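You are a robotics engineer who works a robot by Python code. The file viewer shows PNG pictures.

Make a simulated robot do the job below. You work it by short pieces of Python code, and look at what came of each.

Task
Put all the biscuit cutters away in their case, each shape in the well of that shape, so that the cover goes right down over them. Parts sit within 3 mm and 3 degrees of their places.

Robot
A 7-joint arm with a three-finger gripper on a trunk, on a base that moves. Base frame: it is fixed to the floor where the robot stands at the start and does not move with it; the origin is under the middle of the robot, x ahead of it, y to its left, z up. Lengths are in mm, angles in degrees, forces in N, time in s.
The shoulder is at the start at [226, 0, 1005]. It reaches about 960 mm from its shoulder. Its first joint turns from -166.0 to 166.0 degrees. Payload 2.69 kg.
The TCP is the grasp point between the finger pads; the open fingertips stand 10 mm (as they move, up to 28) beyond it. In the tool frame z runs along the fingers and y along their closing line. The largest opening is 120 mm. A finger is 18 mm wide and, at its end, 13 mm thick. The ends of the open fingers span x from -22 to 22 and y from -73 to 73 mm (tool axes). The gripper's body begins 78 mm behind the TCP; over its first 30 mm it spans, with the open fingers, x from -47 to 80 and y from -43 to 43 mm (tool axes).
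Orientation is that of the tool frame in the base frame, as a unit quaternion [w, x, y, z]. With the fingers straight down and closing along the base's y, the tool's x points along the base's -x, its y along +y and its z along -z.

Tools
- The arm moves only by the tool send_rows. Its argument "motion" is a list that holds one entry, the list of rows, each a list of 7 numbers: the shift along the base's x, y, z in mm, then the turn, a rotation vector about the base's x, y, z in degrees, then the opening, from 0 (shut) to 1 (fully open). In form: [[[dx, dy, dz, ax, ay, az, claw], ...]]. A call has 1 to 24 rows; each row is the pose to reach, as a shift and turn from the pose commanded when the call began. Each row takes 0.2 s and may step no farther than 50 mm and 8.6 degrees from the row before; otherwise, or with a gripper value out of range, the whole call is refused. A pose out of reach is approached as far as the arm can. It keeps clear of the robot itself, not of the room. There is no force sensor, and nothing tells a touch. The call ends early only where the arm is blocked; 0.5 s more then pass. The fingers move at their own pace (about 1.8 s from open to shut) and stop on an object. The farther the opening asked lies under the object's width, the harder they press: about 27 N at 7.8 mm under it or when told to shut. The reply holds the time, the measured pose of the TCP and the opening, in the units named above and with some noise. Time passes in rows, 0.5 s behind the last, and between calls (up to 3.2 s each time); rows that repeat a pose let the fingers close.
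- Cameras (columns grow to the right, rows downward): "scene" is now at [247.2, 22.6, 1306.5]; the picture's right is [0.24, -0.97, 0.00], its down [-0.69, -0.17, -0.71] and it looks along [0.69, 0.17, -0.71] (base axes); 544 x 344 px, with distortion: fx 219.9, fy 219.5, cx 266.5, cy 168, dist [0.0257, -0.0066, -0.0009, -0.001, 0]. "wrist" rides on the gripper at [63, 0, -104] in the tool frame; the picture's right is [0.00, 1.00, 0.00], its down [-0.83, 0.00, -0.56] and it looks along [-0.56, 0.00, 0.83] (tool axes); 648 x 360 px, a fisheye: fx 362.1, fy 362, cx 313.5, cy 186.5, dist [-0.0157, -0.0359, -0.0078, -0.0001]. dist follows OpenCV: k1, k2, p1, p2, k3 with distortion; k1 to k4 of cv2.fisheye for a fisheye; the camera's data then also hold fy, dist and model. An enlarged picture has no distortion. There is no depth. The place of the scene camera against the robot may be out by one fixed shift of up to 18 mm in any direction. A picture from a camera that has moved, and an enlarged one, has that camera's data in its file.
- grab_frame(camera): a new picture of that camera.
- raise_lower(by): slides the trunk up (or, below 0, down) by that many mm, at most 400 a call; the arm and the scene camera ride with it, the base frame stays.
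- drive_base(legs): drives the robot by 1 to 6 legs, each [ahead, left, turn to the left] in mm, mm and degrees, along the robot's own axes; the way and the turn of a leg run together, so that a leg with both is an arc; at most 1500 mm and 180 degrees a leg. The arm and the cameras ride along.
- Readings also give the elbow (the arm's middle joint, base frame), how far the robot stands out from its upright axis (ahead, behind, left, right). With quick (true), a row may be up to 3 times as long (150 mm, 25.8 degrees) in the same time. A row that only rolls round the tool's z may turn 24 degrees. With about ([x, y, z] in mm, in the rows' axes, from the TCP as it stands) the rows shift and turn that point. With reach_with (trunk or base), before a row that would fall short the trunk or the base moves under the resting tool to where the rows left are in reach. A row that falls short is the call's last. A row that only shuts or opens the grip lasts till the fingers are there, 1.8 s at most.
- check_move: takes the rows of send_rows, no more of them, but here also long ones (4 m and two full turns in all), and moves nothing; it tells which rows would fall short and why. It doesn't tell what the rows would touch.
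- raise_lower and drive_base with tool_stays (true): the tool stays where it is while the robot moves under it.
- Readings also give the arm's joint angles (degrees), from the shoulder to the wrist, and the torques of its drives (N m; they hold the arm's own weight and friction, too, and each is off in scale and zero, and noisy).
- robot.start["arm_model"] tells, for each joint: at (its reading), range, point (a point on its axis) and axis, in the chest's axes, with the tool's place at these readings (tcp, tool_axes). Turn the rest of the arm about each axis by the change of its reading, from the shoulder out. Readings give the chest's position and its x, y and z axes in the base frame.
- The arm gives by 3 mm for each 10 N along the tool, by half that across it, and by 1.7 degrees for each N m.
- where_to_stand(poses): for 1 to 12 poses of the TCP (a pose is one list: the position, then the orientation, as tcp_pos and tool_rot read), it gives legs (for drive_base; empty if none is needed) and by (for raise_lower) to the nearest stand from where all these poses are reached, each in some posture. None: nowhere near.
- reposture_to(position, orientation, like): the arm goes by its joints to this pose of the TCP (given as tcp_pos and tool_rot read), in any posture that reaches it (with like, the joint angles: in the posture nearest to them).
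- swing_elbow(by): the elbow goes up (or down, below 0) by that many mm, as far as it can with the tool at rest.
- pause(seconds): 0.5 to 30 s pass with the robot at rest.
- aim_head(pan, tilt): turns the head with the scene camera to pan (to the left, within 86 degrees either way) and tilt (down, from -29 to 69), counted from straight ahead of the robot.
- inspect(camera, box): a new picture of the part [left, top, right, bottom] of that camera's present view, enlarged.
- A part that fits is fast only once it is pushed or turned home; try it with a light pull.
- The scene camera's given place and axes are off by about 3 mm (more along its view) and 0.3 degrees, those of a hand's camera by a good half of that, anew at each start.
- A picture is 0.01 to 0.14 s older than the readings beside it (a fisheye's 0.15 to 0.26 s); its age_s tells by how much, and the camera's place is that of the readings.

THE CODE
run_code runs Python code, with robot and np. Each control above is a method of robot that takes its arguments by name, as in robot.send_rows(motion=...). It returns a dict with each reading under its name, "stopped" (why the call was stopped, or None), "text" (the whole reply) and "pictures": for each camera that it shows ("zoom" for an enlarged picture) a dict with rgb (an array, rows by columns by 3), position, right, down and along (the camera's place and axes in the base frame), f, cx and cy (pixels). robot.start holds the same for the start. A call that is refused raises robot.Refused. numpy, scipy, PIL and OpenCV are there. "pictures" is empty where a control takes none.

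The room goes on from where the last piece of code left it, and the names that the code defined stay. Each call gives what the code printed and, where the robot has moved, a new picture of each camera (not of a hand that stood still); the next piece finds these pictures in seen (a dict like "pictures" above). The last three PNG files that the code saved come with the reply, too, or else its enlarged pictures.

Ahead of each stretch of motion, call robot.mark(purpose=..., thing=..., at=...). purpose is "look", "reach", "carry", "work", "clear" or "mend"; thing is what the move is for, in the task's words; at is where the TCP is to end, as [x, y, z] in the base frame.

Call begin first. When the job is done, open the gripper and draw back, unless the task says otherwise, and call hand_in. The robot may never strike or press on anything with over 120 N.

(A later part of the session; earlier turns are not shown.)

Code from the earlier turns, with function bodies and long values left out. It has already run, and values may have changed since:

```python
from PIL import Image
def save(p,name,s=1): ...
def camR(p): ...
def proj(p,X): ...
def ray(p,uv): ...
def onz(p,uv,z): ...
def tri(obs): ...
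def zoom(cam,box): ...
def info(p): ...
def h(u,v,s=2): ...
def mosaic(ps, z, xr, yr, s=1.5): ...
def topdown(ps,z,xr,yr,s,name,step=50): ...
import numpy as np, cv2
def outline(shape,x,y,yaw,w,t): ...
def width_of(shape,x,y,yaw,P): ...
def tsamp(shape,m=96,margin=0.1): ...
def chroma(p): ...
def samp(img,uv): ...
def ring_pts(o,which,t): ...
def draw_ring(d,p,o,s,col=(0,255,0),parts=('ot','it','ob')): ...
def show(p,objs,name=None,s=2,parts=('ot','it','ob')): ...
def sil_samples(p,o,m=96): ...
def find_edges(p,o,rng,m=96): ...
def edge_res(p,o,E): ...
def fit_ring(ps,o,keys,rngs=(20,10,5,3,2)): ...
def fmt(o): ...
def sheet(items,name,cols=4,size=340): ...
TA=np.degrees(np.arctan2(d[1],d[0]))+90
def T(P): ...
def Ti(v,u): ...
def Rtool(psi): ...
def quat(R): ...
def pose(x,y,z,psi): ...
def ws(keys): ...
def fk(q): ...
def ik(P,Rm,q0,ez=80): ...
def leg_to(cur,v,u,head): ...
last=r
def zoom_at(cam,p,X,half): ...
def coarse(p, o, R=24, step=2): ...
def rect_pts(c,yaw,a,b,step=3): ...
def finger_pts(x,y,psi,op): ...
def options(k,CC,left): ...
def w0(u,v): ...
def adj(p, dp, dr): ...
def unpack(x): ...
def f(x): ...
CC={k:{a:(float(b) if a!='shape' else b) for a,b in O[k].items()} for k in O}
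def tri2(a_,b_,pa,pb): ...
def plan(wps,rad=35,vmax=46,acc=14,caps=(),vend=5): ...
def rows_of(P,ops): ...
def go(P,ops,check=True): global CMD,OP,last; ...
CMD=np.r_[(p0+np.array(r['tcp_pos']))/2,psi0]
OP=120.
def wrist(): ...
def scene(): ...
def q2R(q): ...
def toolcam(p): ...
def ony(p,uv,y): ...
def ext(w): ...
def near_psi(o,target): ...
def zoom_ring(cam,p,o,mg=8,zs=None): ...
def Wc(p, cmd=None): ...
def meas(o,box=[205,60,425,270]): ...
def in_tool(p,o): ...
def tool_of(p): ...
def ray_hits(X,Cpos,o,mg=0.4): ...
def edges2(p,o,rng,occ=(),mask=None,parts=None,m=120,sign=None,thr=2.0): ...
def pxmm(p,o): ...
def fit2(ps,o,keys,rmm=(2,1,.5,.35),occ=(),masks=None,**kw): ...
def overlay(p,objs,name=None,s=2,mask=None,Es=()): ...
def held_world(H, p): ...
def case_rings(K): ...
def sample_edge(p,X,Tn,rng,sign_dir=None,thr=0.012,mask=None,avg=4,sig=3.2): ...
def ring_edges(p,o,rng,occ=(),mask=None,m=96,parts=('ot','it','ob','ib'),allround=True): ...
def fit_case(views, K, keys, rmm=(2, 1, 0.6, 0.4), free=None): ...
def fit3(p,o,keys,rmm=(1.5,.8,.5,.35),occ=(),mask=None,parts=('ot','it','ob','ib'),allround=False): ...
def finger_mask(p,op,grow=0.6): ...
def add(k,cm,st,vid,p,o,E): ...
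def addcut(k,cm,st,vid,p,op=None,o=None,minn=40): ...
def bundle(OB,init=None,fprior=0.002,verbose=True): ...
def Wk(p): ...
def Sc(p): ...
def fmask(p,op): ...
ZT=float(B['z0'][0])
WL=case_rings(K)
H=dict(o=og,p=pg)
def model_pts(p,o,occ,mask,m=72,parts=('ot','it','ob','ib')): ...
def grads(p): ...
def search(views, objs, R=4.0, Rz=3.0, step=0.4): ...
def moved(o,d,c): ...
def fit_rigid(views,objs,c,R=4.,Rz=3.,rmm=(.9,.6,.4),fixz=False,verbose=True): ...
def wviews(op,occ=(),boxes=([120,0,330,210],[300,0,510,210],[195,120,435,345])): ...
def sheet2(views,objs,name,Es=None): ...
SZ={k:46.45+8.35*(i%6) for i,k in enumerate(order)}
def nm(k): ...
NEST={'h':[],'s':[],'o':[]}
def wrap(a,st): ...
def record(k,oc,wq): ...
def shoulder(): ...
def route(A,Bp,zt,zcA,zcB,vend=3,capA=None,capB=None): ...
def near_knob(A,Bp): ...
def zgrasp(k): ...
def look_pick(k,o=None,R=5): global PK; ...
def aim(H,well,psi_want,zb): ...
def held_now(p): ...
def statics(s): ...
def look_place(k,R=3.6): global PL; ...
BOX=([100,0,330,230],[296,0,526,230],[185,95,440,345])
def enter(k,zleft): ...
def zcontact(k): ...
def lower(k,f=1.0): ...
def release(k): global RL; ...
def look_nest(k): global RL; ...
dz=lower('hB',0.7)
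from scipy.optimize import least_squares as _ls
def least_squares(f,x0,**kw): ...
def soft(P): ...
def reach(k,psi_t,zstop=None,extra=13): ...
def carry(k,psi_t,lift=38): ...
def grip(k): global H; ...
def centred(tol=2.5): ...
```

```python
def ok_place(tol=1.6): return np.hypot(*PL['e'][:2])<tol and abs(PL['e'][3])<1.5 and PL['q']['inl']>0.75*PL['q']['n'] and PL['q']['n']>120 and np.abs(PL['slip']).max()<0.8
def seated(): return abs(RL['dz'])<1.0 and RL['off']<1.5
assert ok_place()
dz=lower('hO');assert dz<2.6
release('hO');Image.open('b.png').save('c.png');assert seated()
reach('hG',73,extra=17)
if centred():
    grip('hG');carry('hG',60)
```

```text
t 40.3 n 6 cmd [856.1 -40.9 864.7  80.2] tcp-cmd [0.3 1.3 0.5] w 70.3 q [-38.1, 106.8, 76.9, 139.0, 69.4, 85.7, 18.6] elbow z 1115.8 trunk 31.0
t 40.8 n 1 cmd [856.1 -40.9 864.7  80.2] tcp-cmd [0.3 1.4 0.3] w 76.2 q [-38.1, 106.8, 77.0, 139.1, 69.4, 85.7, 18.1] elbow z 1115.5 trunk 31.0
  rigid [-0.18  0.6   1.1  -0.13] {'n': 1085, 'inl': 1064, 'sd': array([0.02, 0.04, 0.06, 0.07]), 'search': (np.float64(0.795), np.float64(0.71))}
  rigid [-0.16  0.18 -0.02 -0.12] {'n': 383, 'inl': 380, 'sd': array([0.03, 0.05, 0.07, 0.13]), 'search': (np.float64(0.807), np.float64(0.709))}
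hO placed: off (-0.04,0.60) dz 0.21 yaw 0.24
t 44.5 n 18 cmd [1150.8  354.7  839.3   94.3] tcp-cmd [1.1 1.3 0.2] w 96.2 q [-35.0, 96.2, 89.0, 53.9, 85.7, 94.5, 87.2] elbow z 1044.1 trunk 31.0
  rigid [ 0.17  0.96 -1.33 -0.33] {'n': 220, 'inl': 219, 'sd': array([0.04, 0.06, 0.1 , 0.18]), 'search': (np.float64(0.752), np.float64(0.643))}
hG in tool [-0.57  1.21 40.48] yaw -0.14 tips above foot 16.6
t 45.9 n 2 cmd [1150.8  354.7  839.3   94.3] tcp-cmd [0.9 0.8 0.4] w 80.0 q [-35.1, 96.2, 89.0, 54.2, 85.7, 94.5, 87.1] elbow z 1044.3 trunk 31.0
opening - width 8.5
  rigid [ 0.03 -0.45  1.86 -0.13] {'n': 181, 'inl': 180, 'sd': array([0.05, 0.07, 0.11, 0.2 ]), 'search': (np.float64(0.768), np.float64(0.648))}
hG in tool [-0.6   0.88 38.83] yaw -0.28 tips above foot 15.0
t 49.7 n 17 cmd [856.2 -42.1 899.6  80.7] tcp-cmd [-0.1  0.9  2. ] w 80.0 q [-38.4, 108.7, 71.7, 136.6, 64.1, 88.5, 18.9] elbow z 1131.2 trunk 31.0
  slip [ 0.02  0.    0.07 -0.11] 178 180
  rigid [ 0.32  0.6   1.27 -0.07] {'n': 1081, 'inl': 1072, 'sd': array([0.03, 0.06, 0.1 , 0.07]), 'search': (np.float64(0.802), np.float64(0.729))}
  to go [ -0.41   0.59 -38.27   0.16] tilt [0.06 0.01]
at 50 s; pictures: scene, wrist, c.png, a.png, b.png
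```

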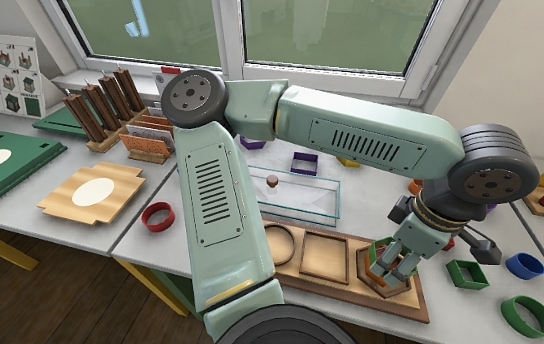

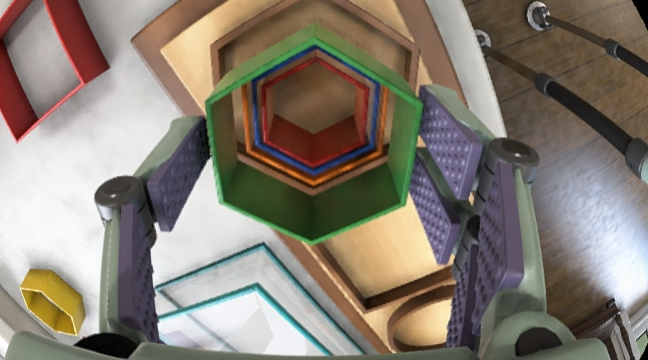

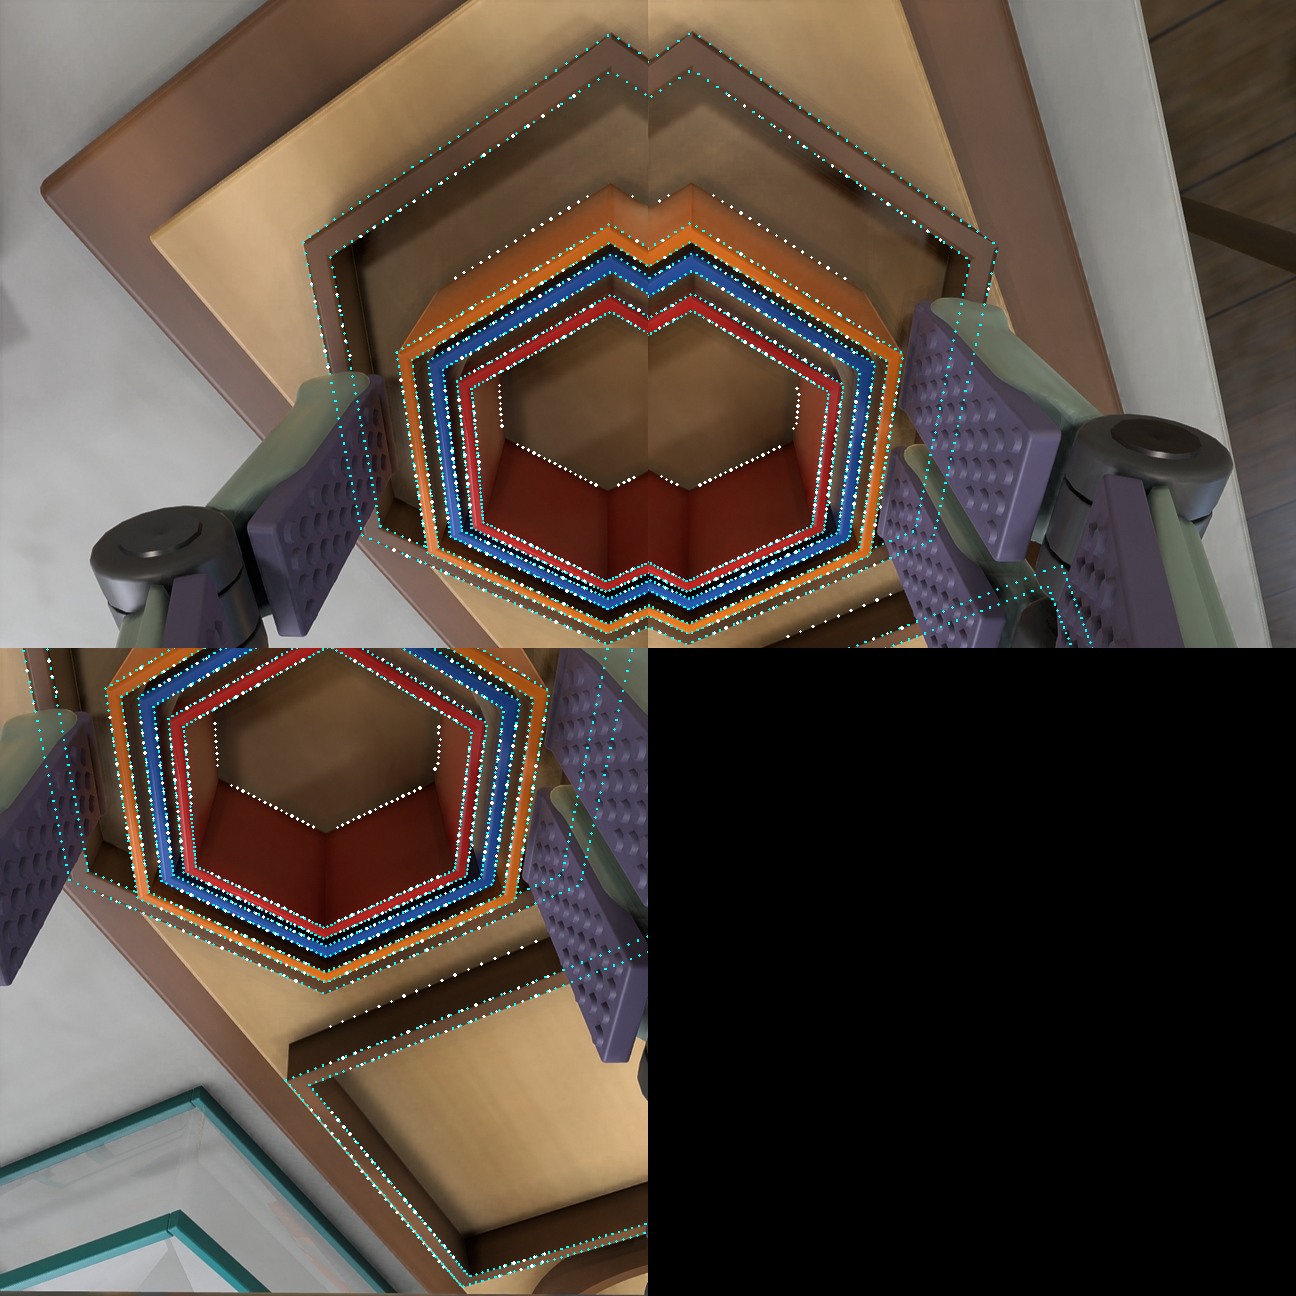

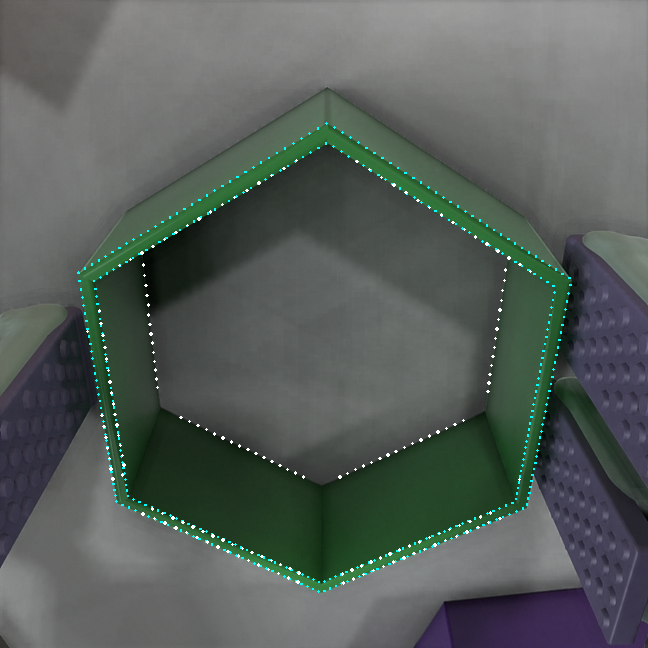

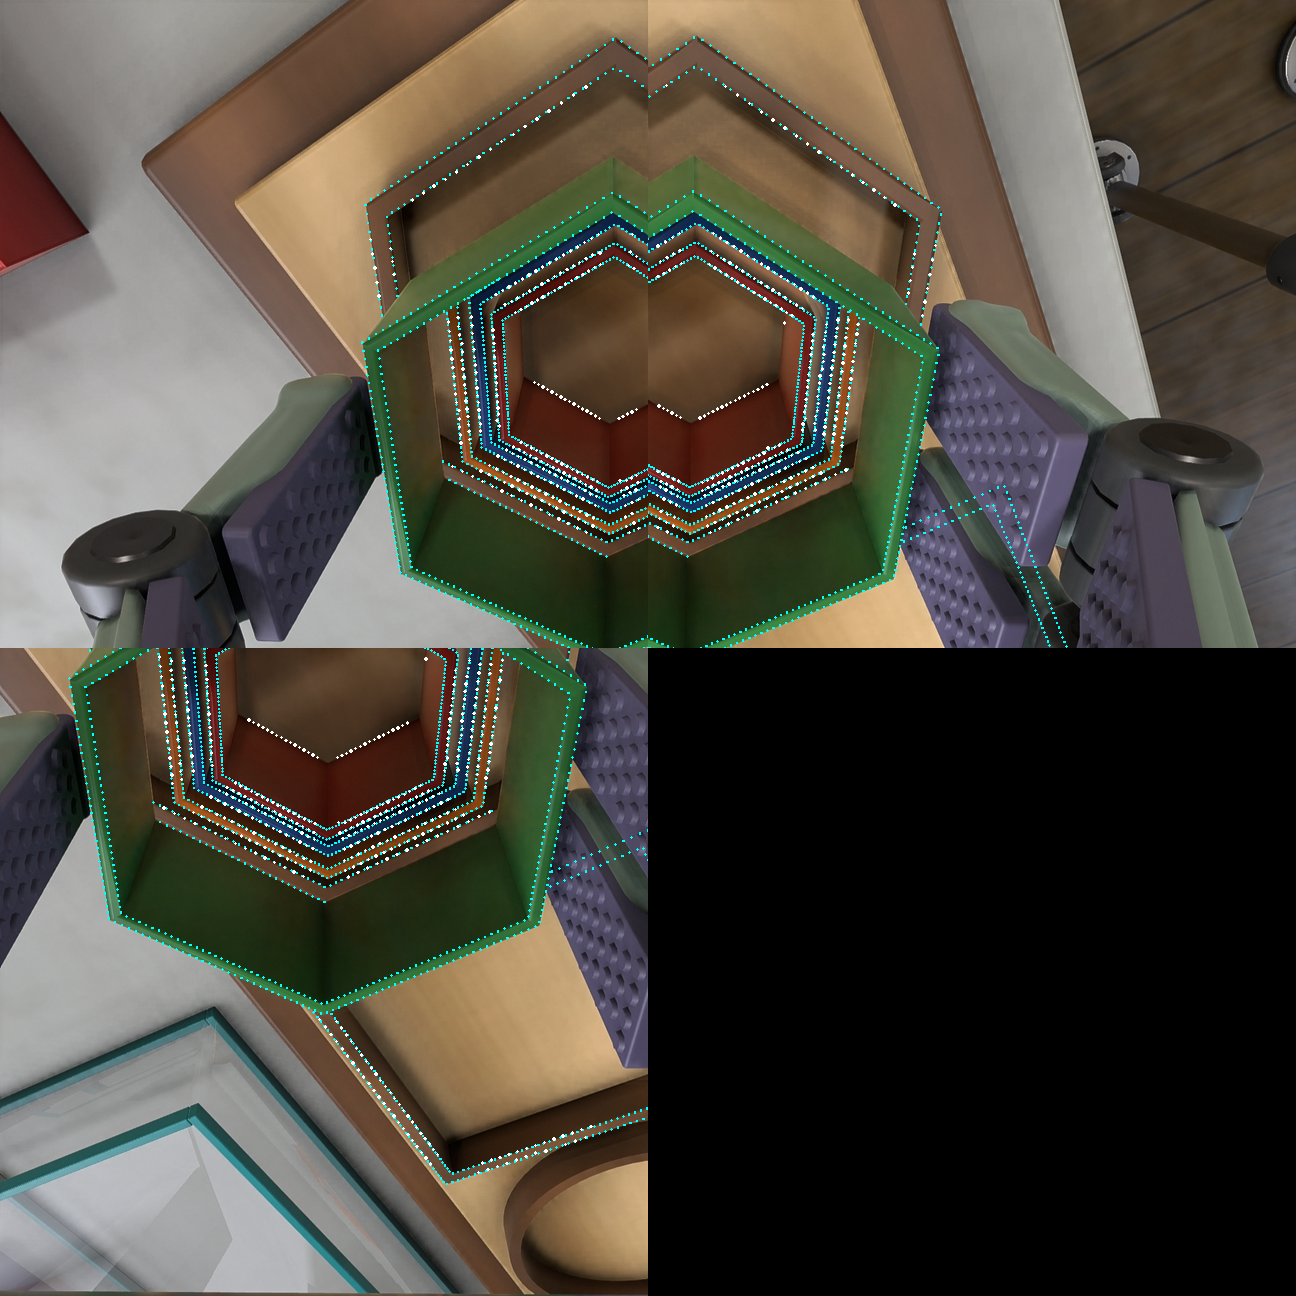

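```python
def gw(k): return SZ[k]*1.1547-2.5 if k[0]=='h' else SZ[k]
def zgrasp(k): return ZT+15+ext(gw(k))+0.4
def grip(k):
    global H
    w=gw(k);r=go([CMD]*2,[w+2,w-8.5],check=False);print('opening - expected',round(r['gripper_width']-w,1))
    assert -4<r['gripper_width']-w<4
    pk=look_pick(k,PK['o'],R=4);H=dict(o=pk['o'],p=pk['p'],k=k);assert pk['q']['inl']>0.7*pk['q']['n'] and pk['q']['n']>100
def centred(tol=2.5): return abs(PK['off'][0])<tol and abs(PK['off'][1])<tol and abs(PK['dy'])<2.5 and PK['q']['inl']>0.75*PK['q']['n'] and 14<PK['off'][2]-ext(gw(PK['k']))<19.5
assert ok_place()
dz=lower('hG',0.7);assert dz<2.8
release('hG');Image.open('b.png').save('c.png');assert seated()
reach('hY',97,extra=17)
if centred():
    grip('hY');carry('hY',60)
```

```text
t 51.3 n 6 cmd [855.9 -41.7 862.   80.8] tcp-cmd [-0.3 -0.  -0.5] w 80.0 q [-37.7, 106.9, 77.7, 139.1, 69.8, 85.2, 17.4] elbow z 1118.3 trunk 31.0
t 52.1 n 1 cmd [855.9 -41.7 862.   80.8] tcp-cmd [ 1.3 -0.7  0.6] w 86.0 q [-37.7, 106.9, 77.8, 139.0, 69.8, 85.2, 17.6] elbow z 1118.3 trunk 31.0
  rigid [ 0.24  1.65  1.27 -0.1 ] {'n': 1413, 'inl': 1392, 'sd': array([0.02, 0.03, 0.06, 0.07]), 'search': (np.float64(0.827), np.float64(0.726))}
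  rigid [-0.45 -0.58  0.15 -0.06] {'n': 271, 'inl': 271, 'sd': array([0.03, 0.06, 0.08, 0.16]), 'search': (np.float64(0.844), np.float64(0.748))}
hG placed: off (0.06,-0.77) dz 0.29 yaw 0.03
t 55.2 n 15 cmd [1188.2  134.6  836.8  118. ] tcp-cmd [-0.   0.2 -0.9] w 105.8 q [-22.3, 100.0, 94.1, 67.5, 79.1, 90.3, 37.9] elbow z 1065.3 trunk 31.0
  rigid [ 0.67  1.63  1.08 -0.01] {'n': 221, 'inl': 205, 'sd': array([0.06, 0.06, 0.12, 0.22]), 'search': (np.float64(0.774), np.float64(0.669))}
hY in tool [-1.28 -0.46 36.24] yaw 0.34 tips above foot 14.3
t 56.6 n 2 cmd [1188.2  134.6  836.8  118. ] tcp-cmd [ 0.1  0.  -0.9] w 90.4 q [-22.3, 100.0, 94.1, 67.5, 79.1, 90.3, 37.9] elbow z 1065.3 trunk 31.0
opening - expected 0.7
  rigid [-0.88 -0.81 -0.12 -0.11] {'n': 201, 'inl': 188, 'sd': array([0.06, 0.07, 0.13, 0.21]), 'search': (np.float64(0.752), np.float64(0.68))}
hY in tool [-1.28  0.63 36.36] yaw 0.22 tips above foot 14.4
t 59.6 n 14 cmd [855.8 -42.7 897.2  80.2] tcp-cmd [-1.   0.5  0. ] w 90.4 q [-38.5, 109.0, 72.2, 137.1, 64.3, 87.7, 19.4] elbow z 1131.9 trunk 31.0
  slip [-0.07  0.01  0.04 -0.08] 193 195
  rigid [ 0.18  0.69  0.51 -0.41] {'n': 1401, 'inl': 1356, 'sd': array([0.02, 0.04, 0.07, 0.06]), 'search': (np.float64(0.783), np.float64(0.738))}
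  to go [ 6.200e-01  0.000e+00 -3.865e+01 -1.000e-02] tilt [-0.09 -0.  ]
at 60 s; pictures: scene, wrist, c.png, a.png, b.png
```

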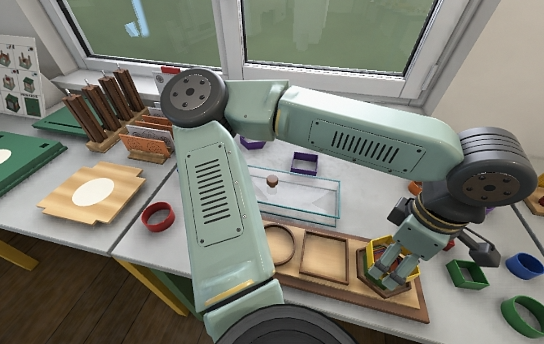

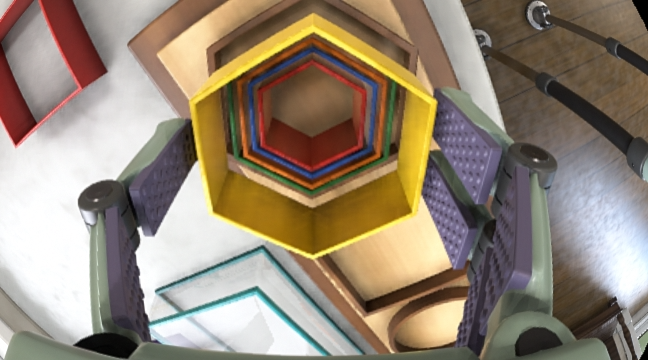

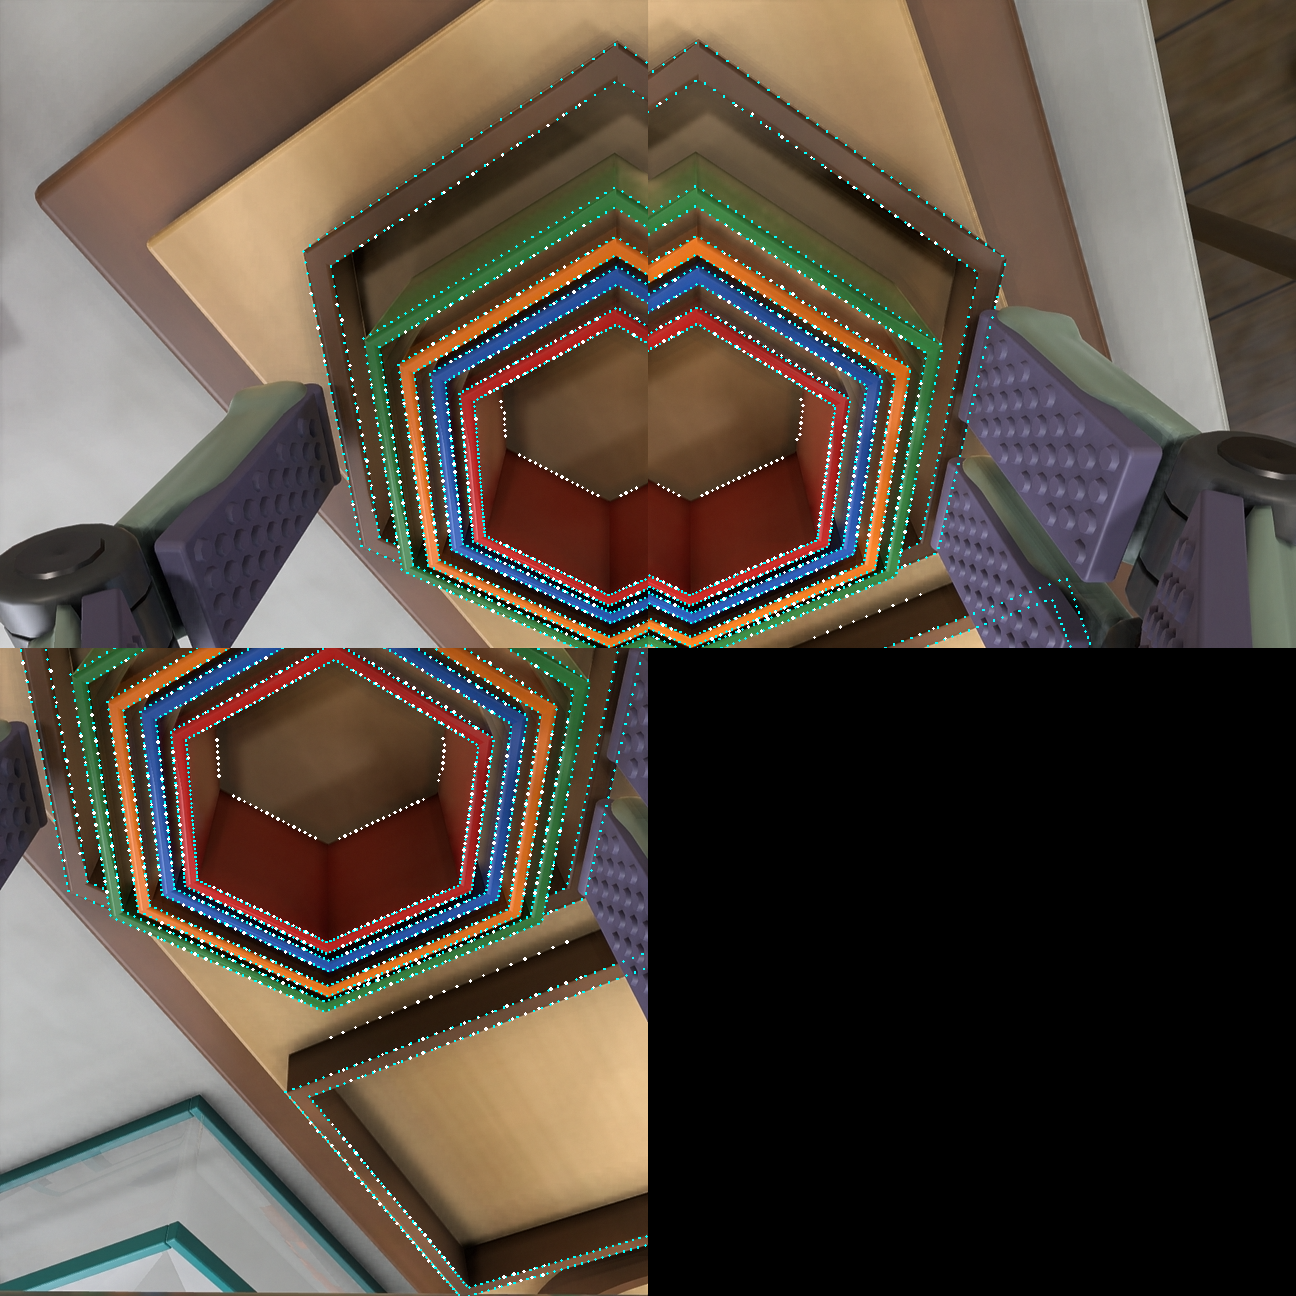

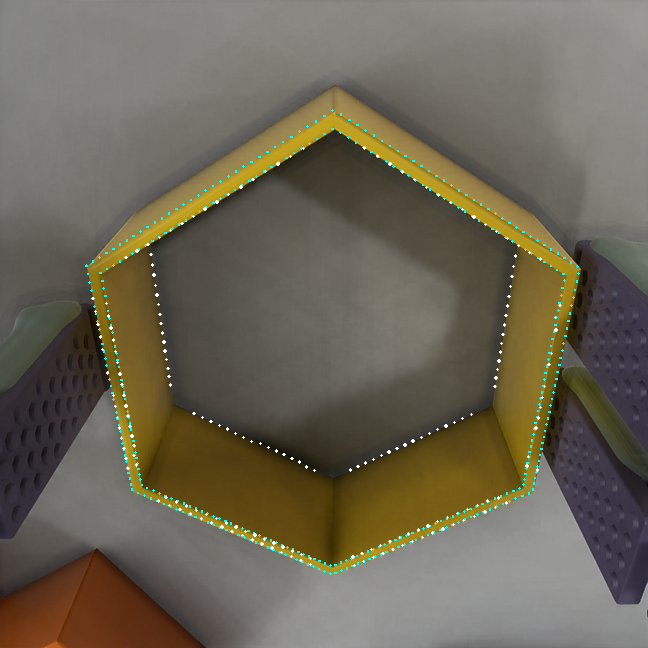

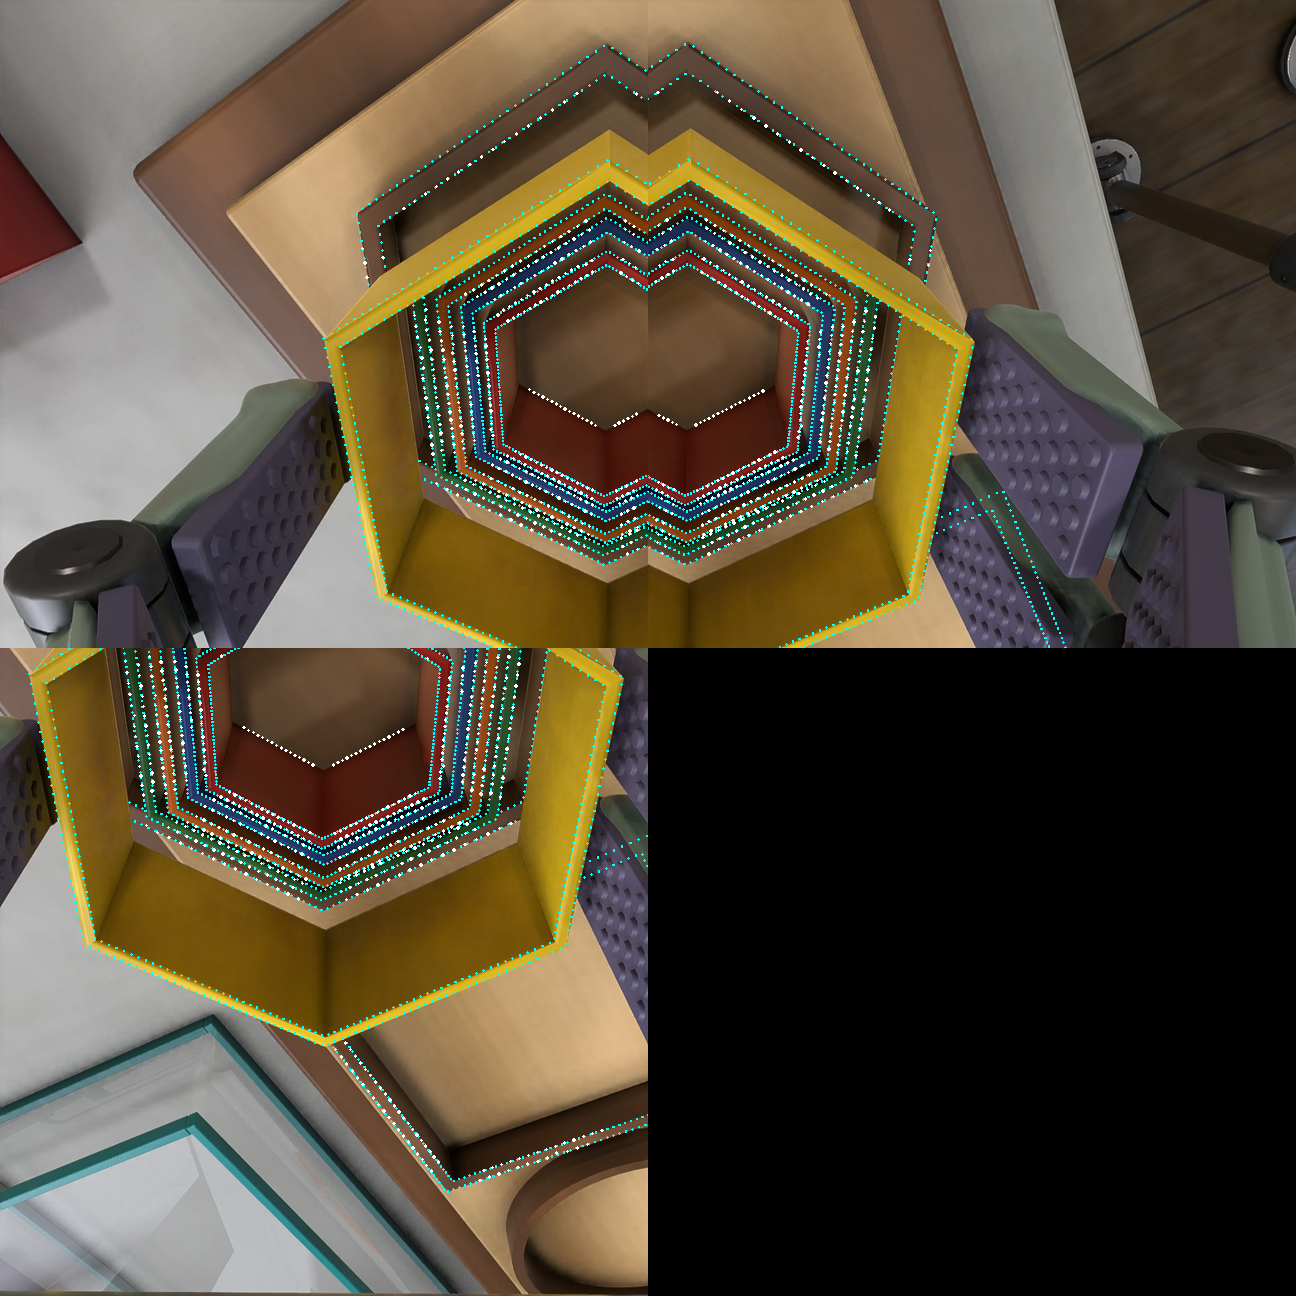

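```python
def enter(k,zleft):
    e=PL['e'];Tg=CMD+[e[0],e[1],0,e[3]];Tg[2]=zcontact(k)+zleft;E=Tg+[0,0,3,0]
    if -e[2]<31: P=plan([CMD,E],vmax=9,vend=4)
    else:
        P=np.array([[Tg[0],Tg[1],CMD[2]-2.5,Tg[3]]]);P=np.r_[P,plan([P[0],E],vmax=11,vend=4,caps=[(7,6)])]
    P[-1,2]-=3;r=go(soft(P),OP);print('  torques',r['joint torques']);return look_place(k)
print(last['joint torques'])
enter('hY',7.5);
```

```text
[2.27, 12.24, -7.51, -4.97, -0.01, 0.19, -0.09]
t 61.0 n 6 cmd [856.4 -42.7 867.2  80.2] tcp-cmd [-0.2 -1.  -0.5] w 90.4 q [-37.7, 107.6, 77.1, 138.7, 68.8, 85.1, 18.5] elbow z 1121.7 trunk 31.0
  torques [1.86, 12.24, -7.79, -3.91, -0.01, 0.1, -0.15]
  slip [-0.08 -0.02  0.19 -0.07] 166 180
  rigid [ 0.55 -0.2  -0.27 -0.07] {'n': 1643, 'inl': 1616, 'sd': array([0.02, 0.03, 0.05, 0.07]), 'search': (np.float64(0.823), np.float64(0.741))}
  to go [-0.44  0.26 -8.75  0.19] tilt [-0.13 -0.07]
at 61 s; pictures: scene, wrist, b.png
```

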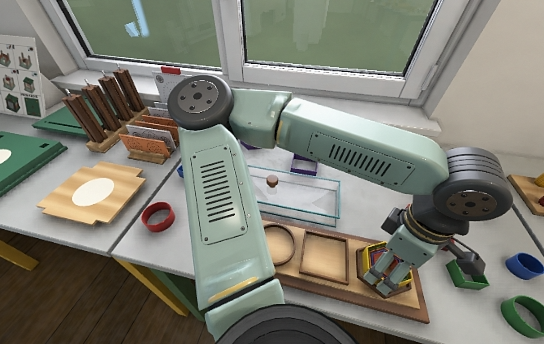

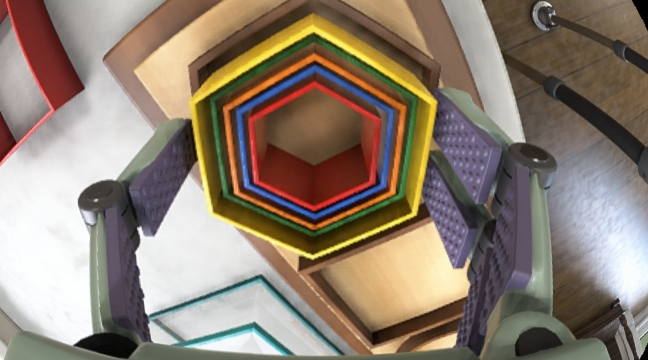

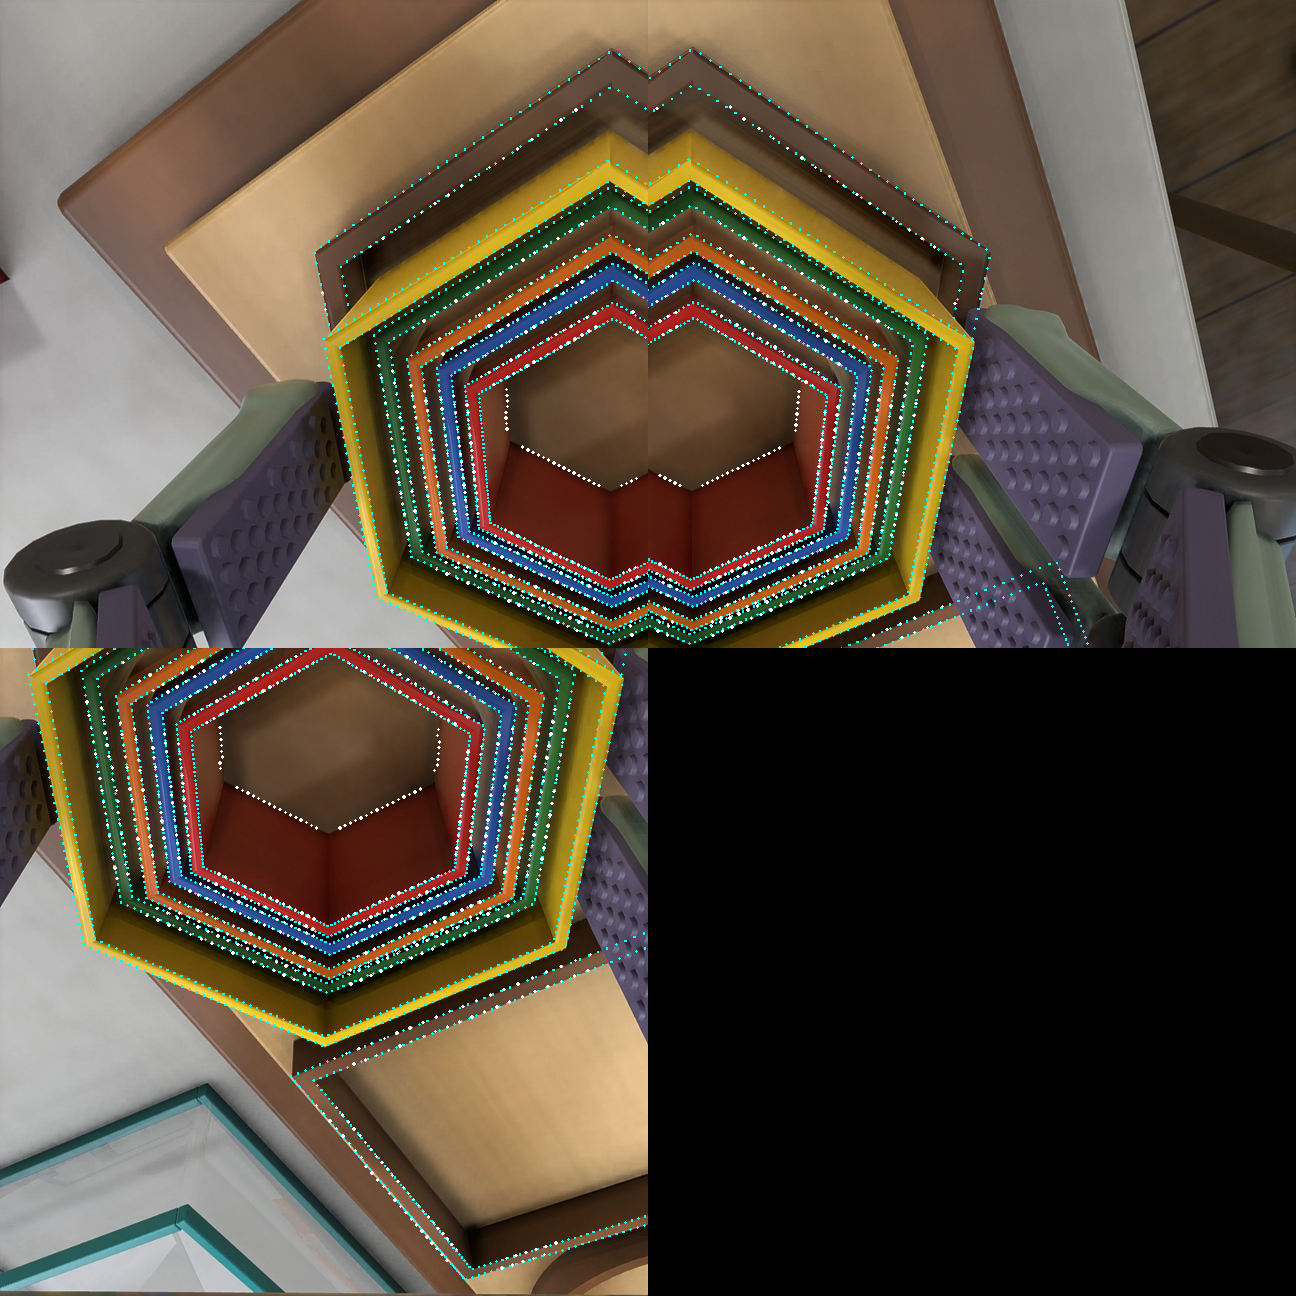

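```python
dz=lower('hY',0.6);assert dz<2.8
release('hY');Image.open('b.png').save('c.png');assert seated()
reach('hP',52,extra=17)
if centred():
    grip('hP');carry('hP',60)
```

```text
t 61.8 n 2 cmd [856.1 -42.6 859.6  80.3] tcp-cmd [-0.3  0.5  0. ] w 90.4 q [-37.7, 107.2, 78.3, 139.1, 69.9, 84.5, 18.2] elbow z 1120.2 trunk 31.0
t 62.3 n 1 cmd [856.1 -42.6 859.6  80.3] tcp-cmd [-0.1  0.7 -0.1] w 96.1 q [-37.7, 107.2, 78.3, 139.1, 70.0, 84.5, 18.3] elbow z 1117.3 trunk 31.0
  rigid [ 0.32 -0.54  0.49 -0.18] {'n': 1687, 'inl': 1630, 'sd': array([0.02, 0.03, 0.05, 0.05]), 'search': (np.float64(0.818), np.float64(0.729))}
  rigid [ 0.09 -0.11  0.42  0.09] {'n': 254, 'inl': 254, 'sd': array([0.03, 0.05, 0.06, 0.13]), 'search': (np.float64(0.857), np.float64(0.791))}
hY placed: off (0.70,-0.36) dz 0.28 yaw 0.02
t 66.4 n 19 cmd [1081.1  463.3  833.9   72.5] tcp-cmd [ 0.6 -0.1 -0.9] w 114.9 q [-45.9, 94.8, 87.5, 53.8, 87.8, 94.8, 119.9] elbow z 1037.2 trunk 31.0
  rigid [-0.36  0.06 -0.68  0.21] {'n': 211, 'inl': 203, 'sd': array([0.04, 0.06, 0.08, 0.15]), 'search': (np.float64(0.756), np.float64(0.674))}
hP in tool [-0.26  0.44 33.83] yaw 0.29 tips above foot 14.1
t 68.1 n 2 cmd [1081.1  463.3  833.9   72.5] tcp-cmd [ 0.6 -0.  -0.7] w 99.3 q [-45.9, 94.8, 87.5, 53.8, 87.8, 94.8, 119.9] elbow z 1037.2 trunk 31.0
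opening - expected -0.0
  rigid [-0.35  0.28  0.87  0.1 ] {'n': 177, 'inl': 167, 'sd': array([0.05, 0.06, 0.1 , 0.18]), 'search': (np.float64(0.76), np.float64(0.686))}
hP in tool [-0.32  0.85 33.16] yaw 0.39 tips above foot 13.4
t 71.9 n 18 cmd [856.2 -41.8 894.   80.1] tcp-cmd [-0.6 -0.2 -0.3] w 99.3 q [-38.4, 108.6, 73.0, 137.2, 64.9, 87.4, 19.6] elbow z 1129.7 trunk 31.0
  slip [0.05 0.05 0.07 0.01] 183 184
  rigid [ 0.06  0.17 -0.19 -0.12] {'n': 1646, 'inl': 1551, 'sd': array([0.02, 0.03, 0.06, 0.06]), 'search': (np.float64(0.82), np.float64(0.735))}
  to go [ 1.700e-01  6.600e-01 -3.861e+01  2.000e-02] tilt [0.36 0.23]
at 72 s; pictures: scene, wrist, c.png, a.png, b.png
```

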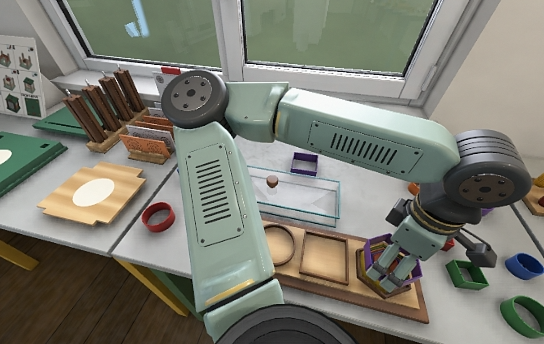

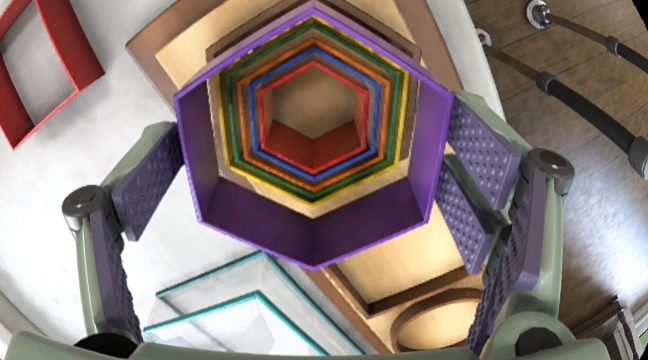

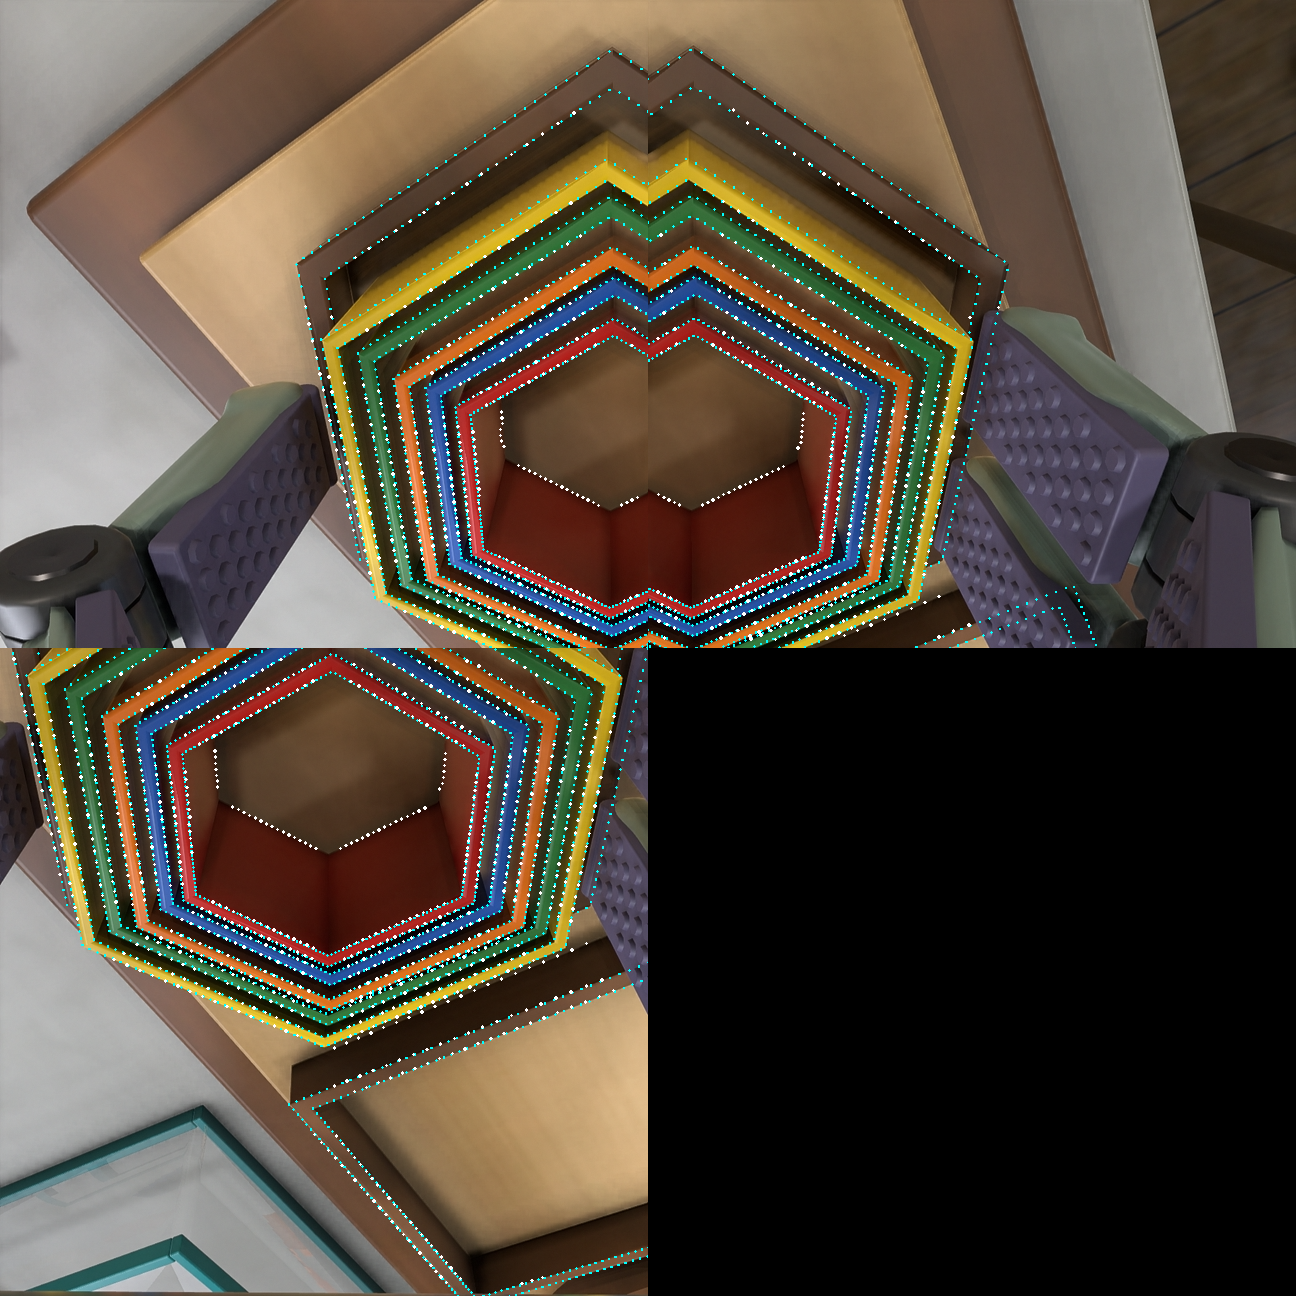

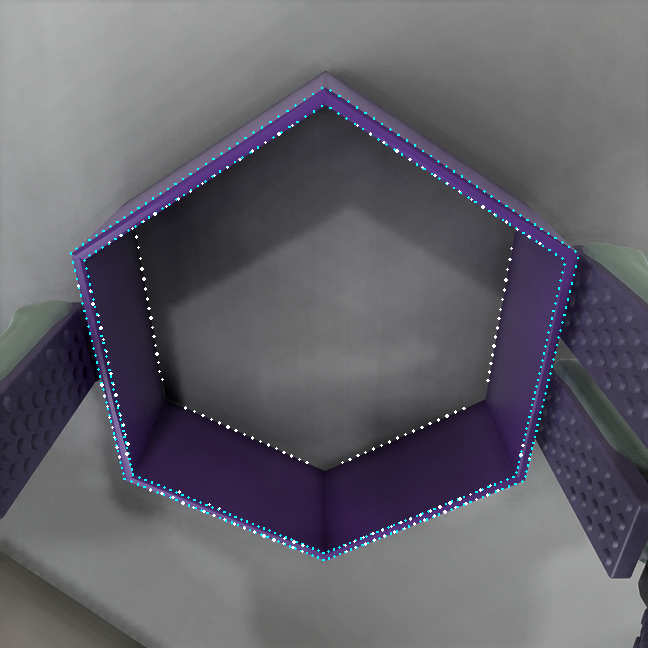

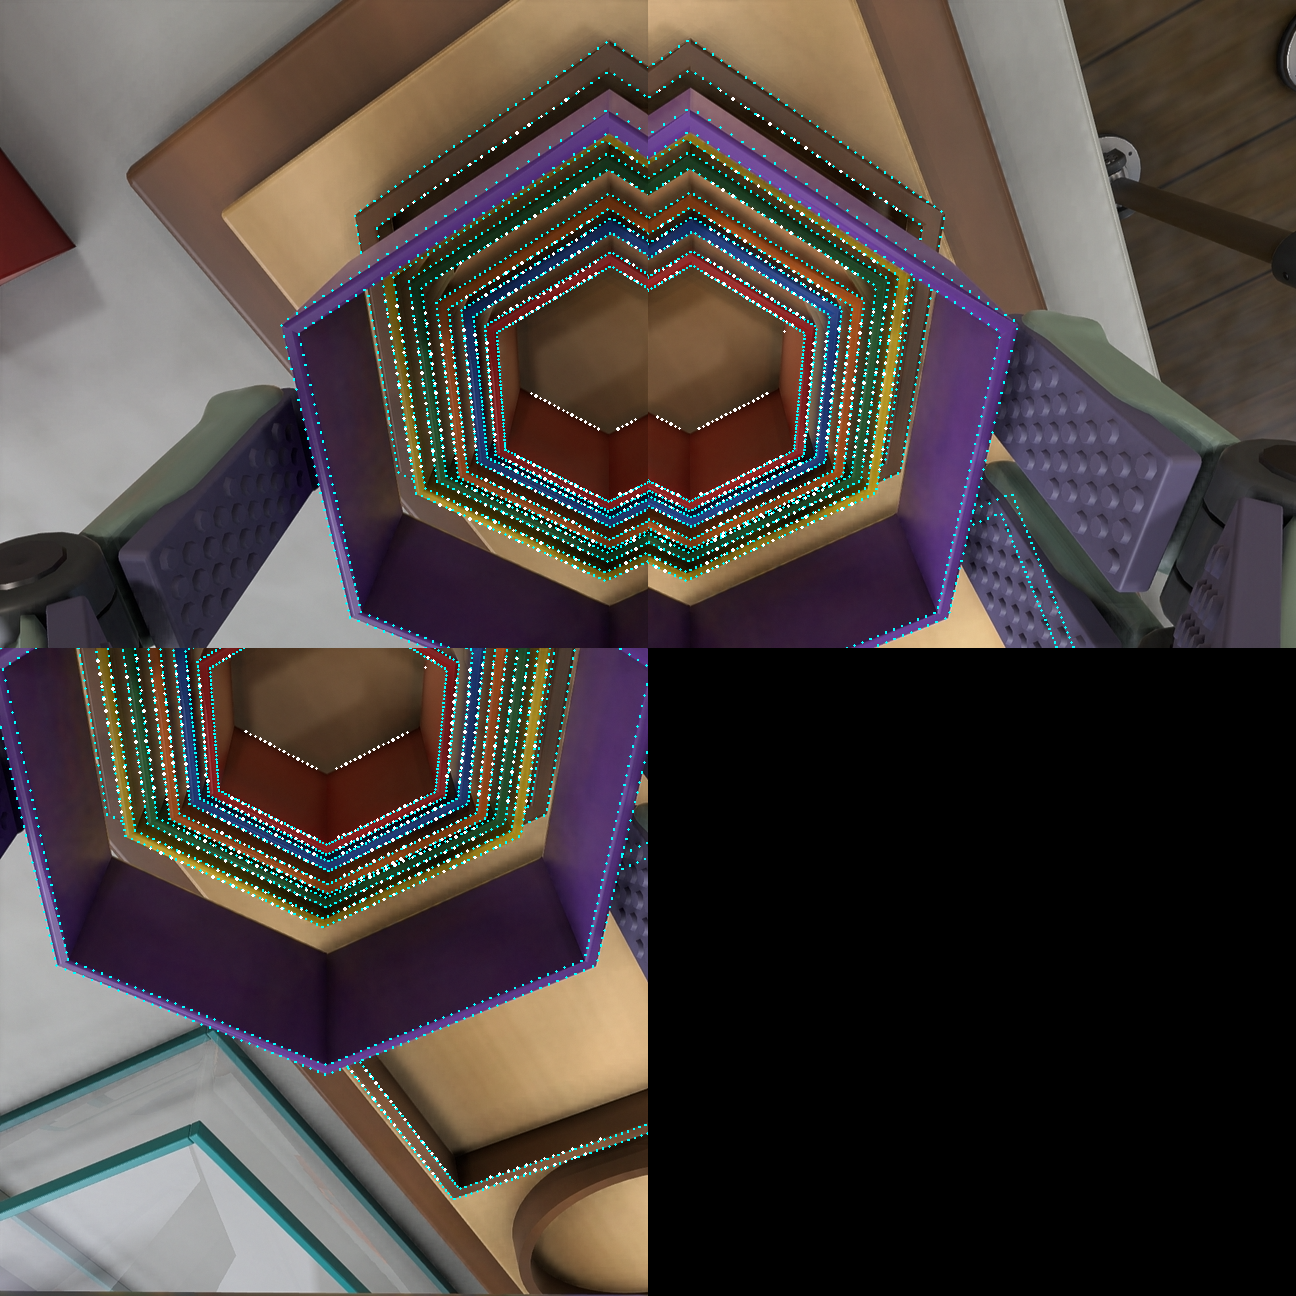

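```python
PL['e'][0]-=0.3
print(last['joint torques'])
enter('hP',7.5);
```

```text
[1.95, 12.21, -7.95, -4.78, -0.03, 0.16, -0.02]
t 73.2 n 6 cmd [856.  -41.1 864.   80.1] tcp-cmd [ 2.9 -0.9  0.6] w 99.3 q [-37.9, 107.2, 77.9, 138.8, 69.5, 84.9, 18.8] elbow z 1122.0 trunk 31.0
  torques [1.8, 12.32, -8.19, -4.07, -0.02, 0.19, -0.06]
  slip [0.01 0.01 0.18 0.  ] 151 178
  rigid [ 0.92  1.22 -1.65 -0.07] {'n': 1881, 'inl': 1798, 'sd': array([0.02, 0.03, 0.05, 0.06]), 'search': (np.float64(0.838), np.float64(0.738))}
  to go [-0.14  0.41 -9.68  0.01] tilt [0.37 0.22]
at 73 s; pictures: scene, wrist, b.png
```

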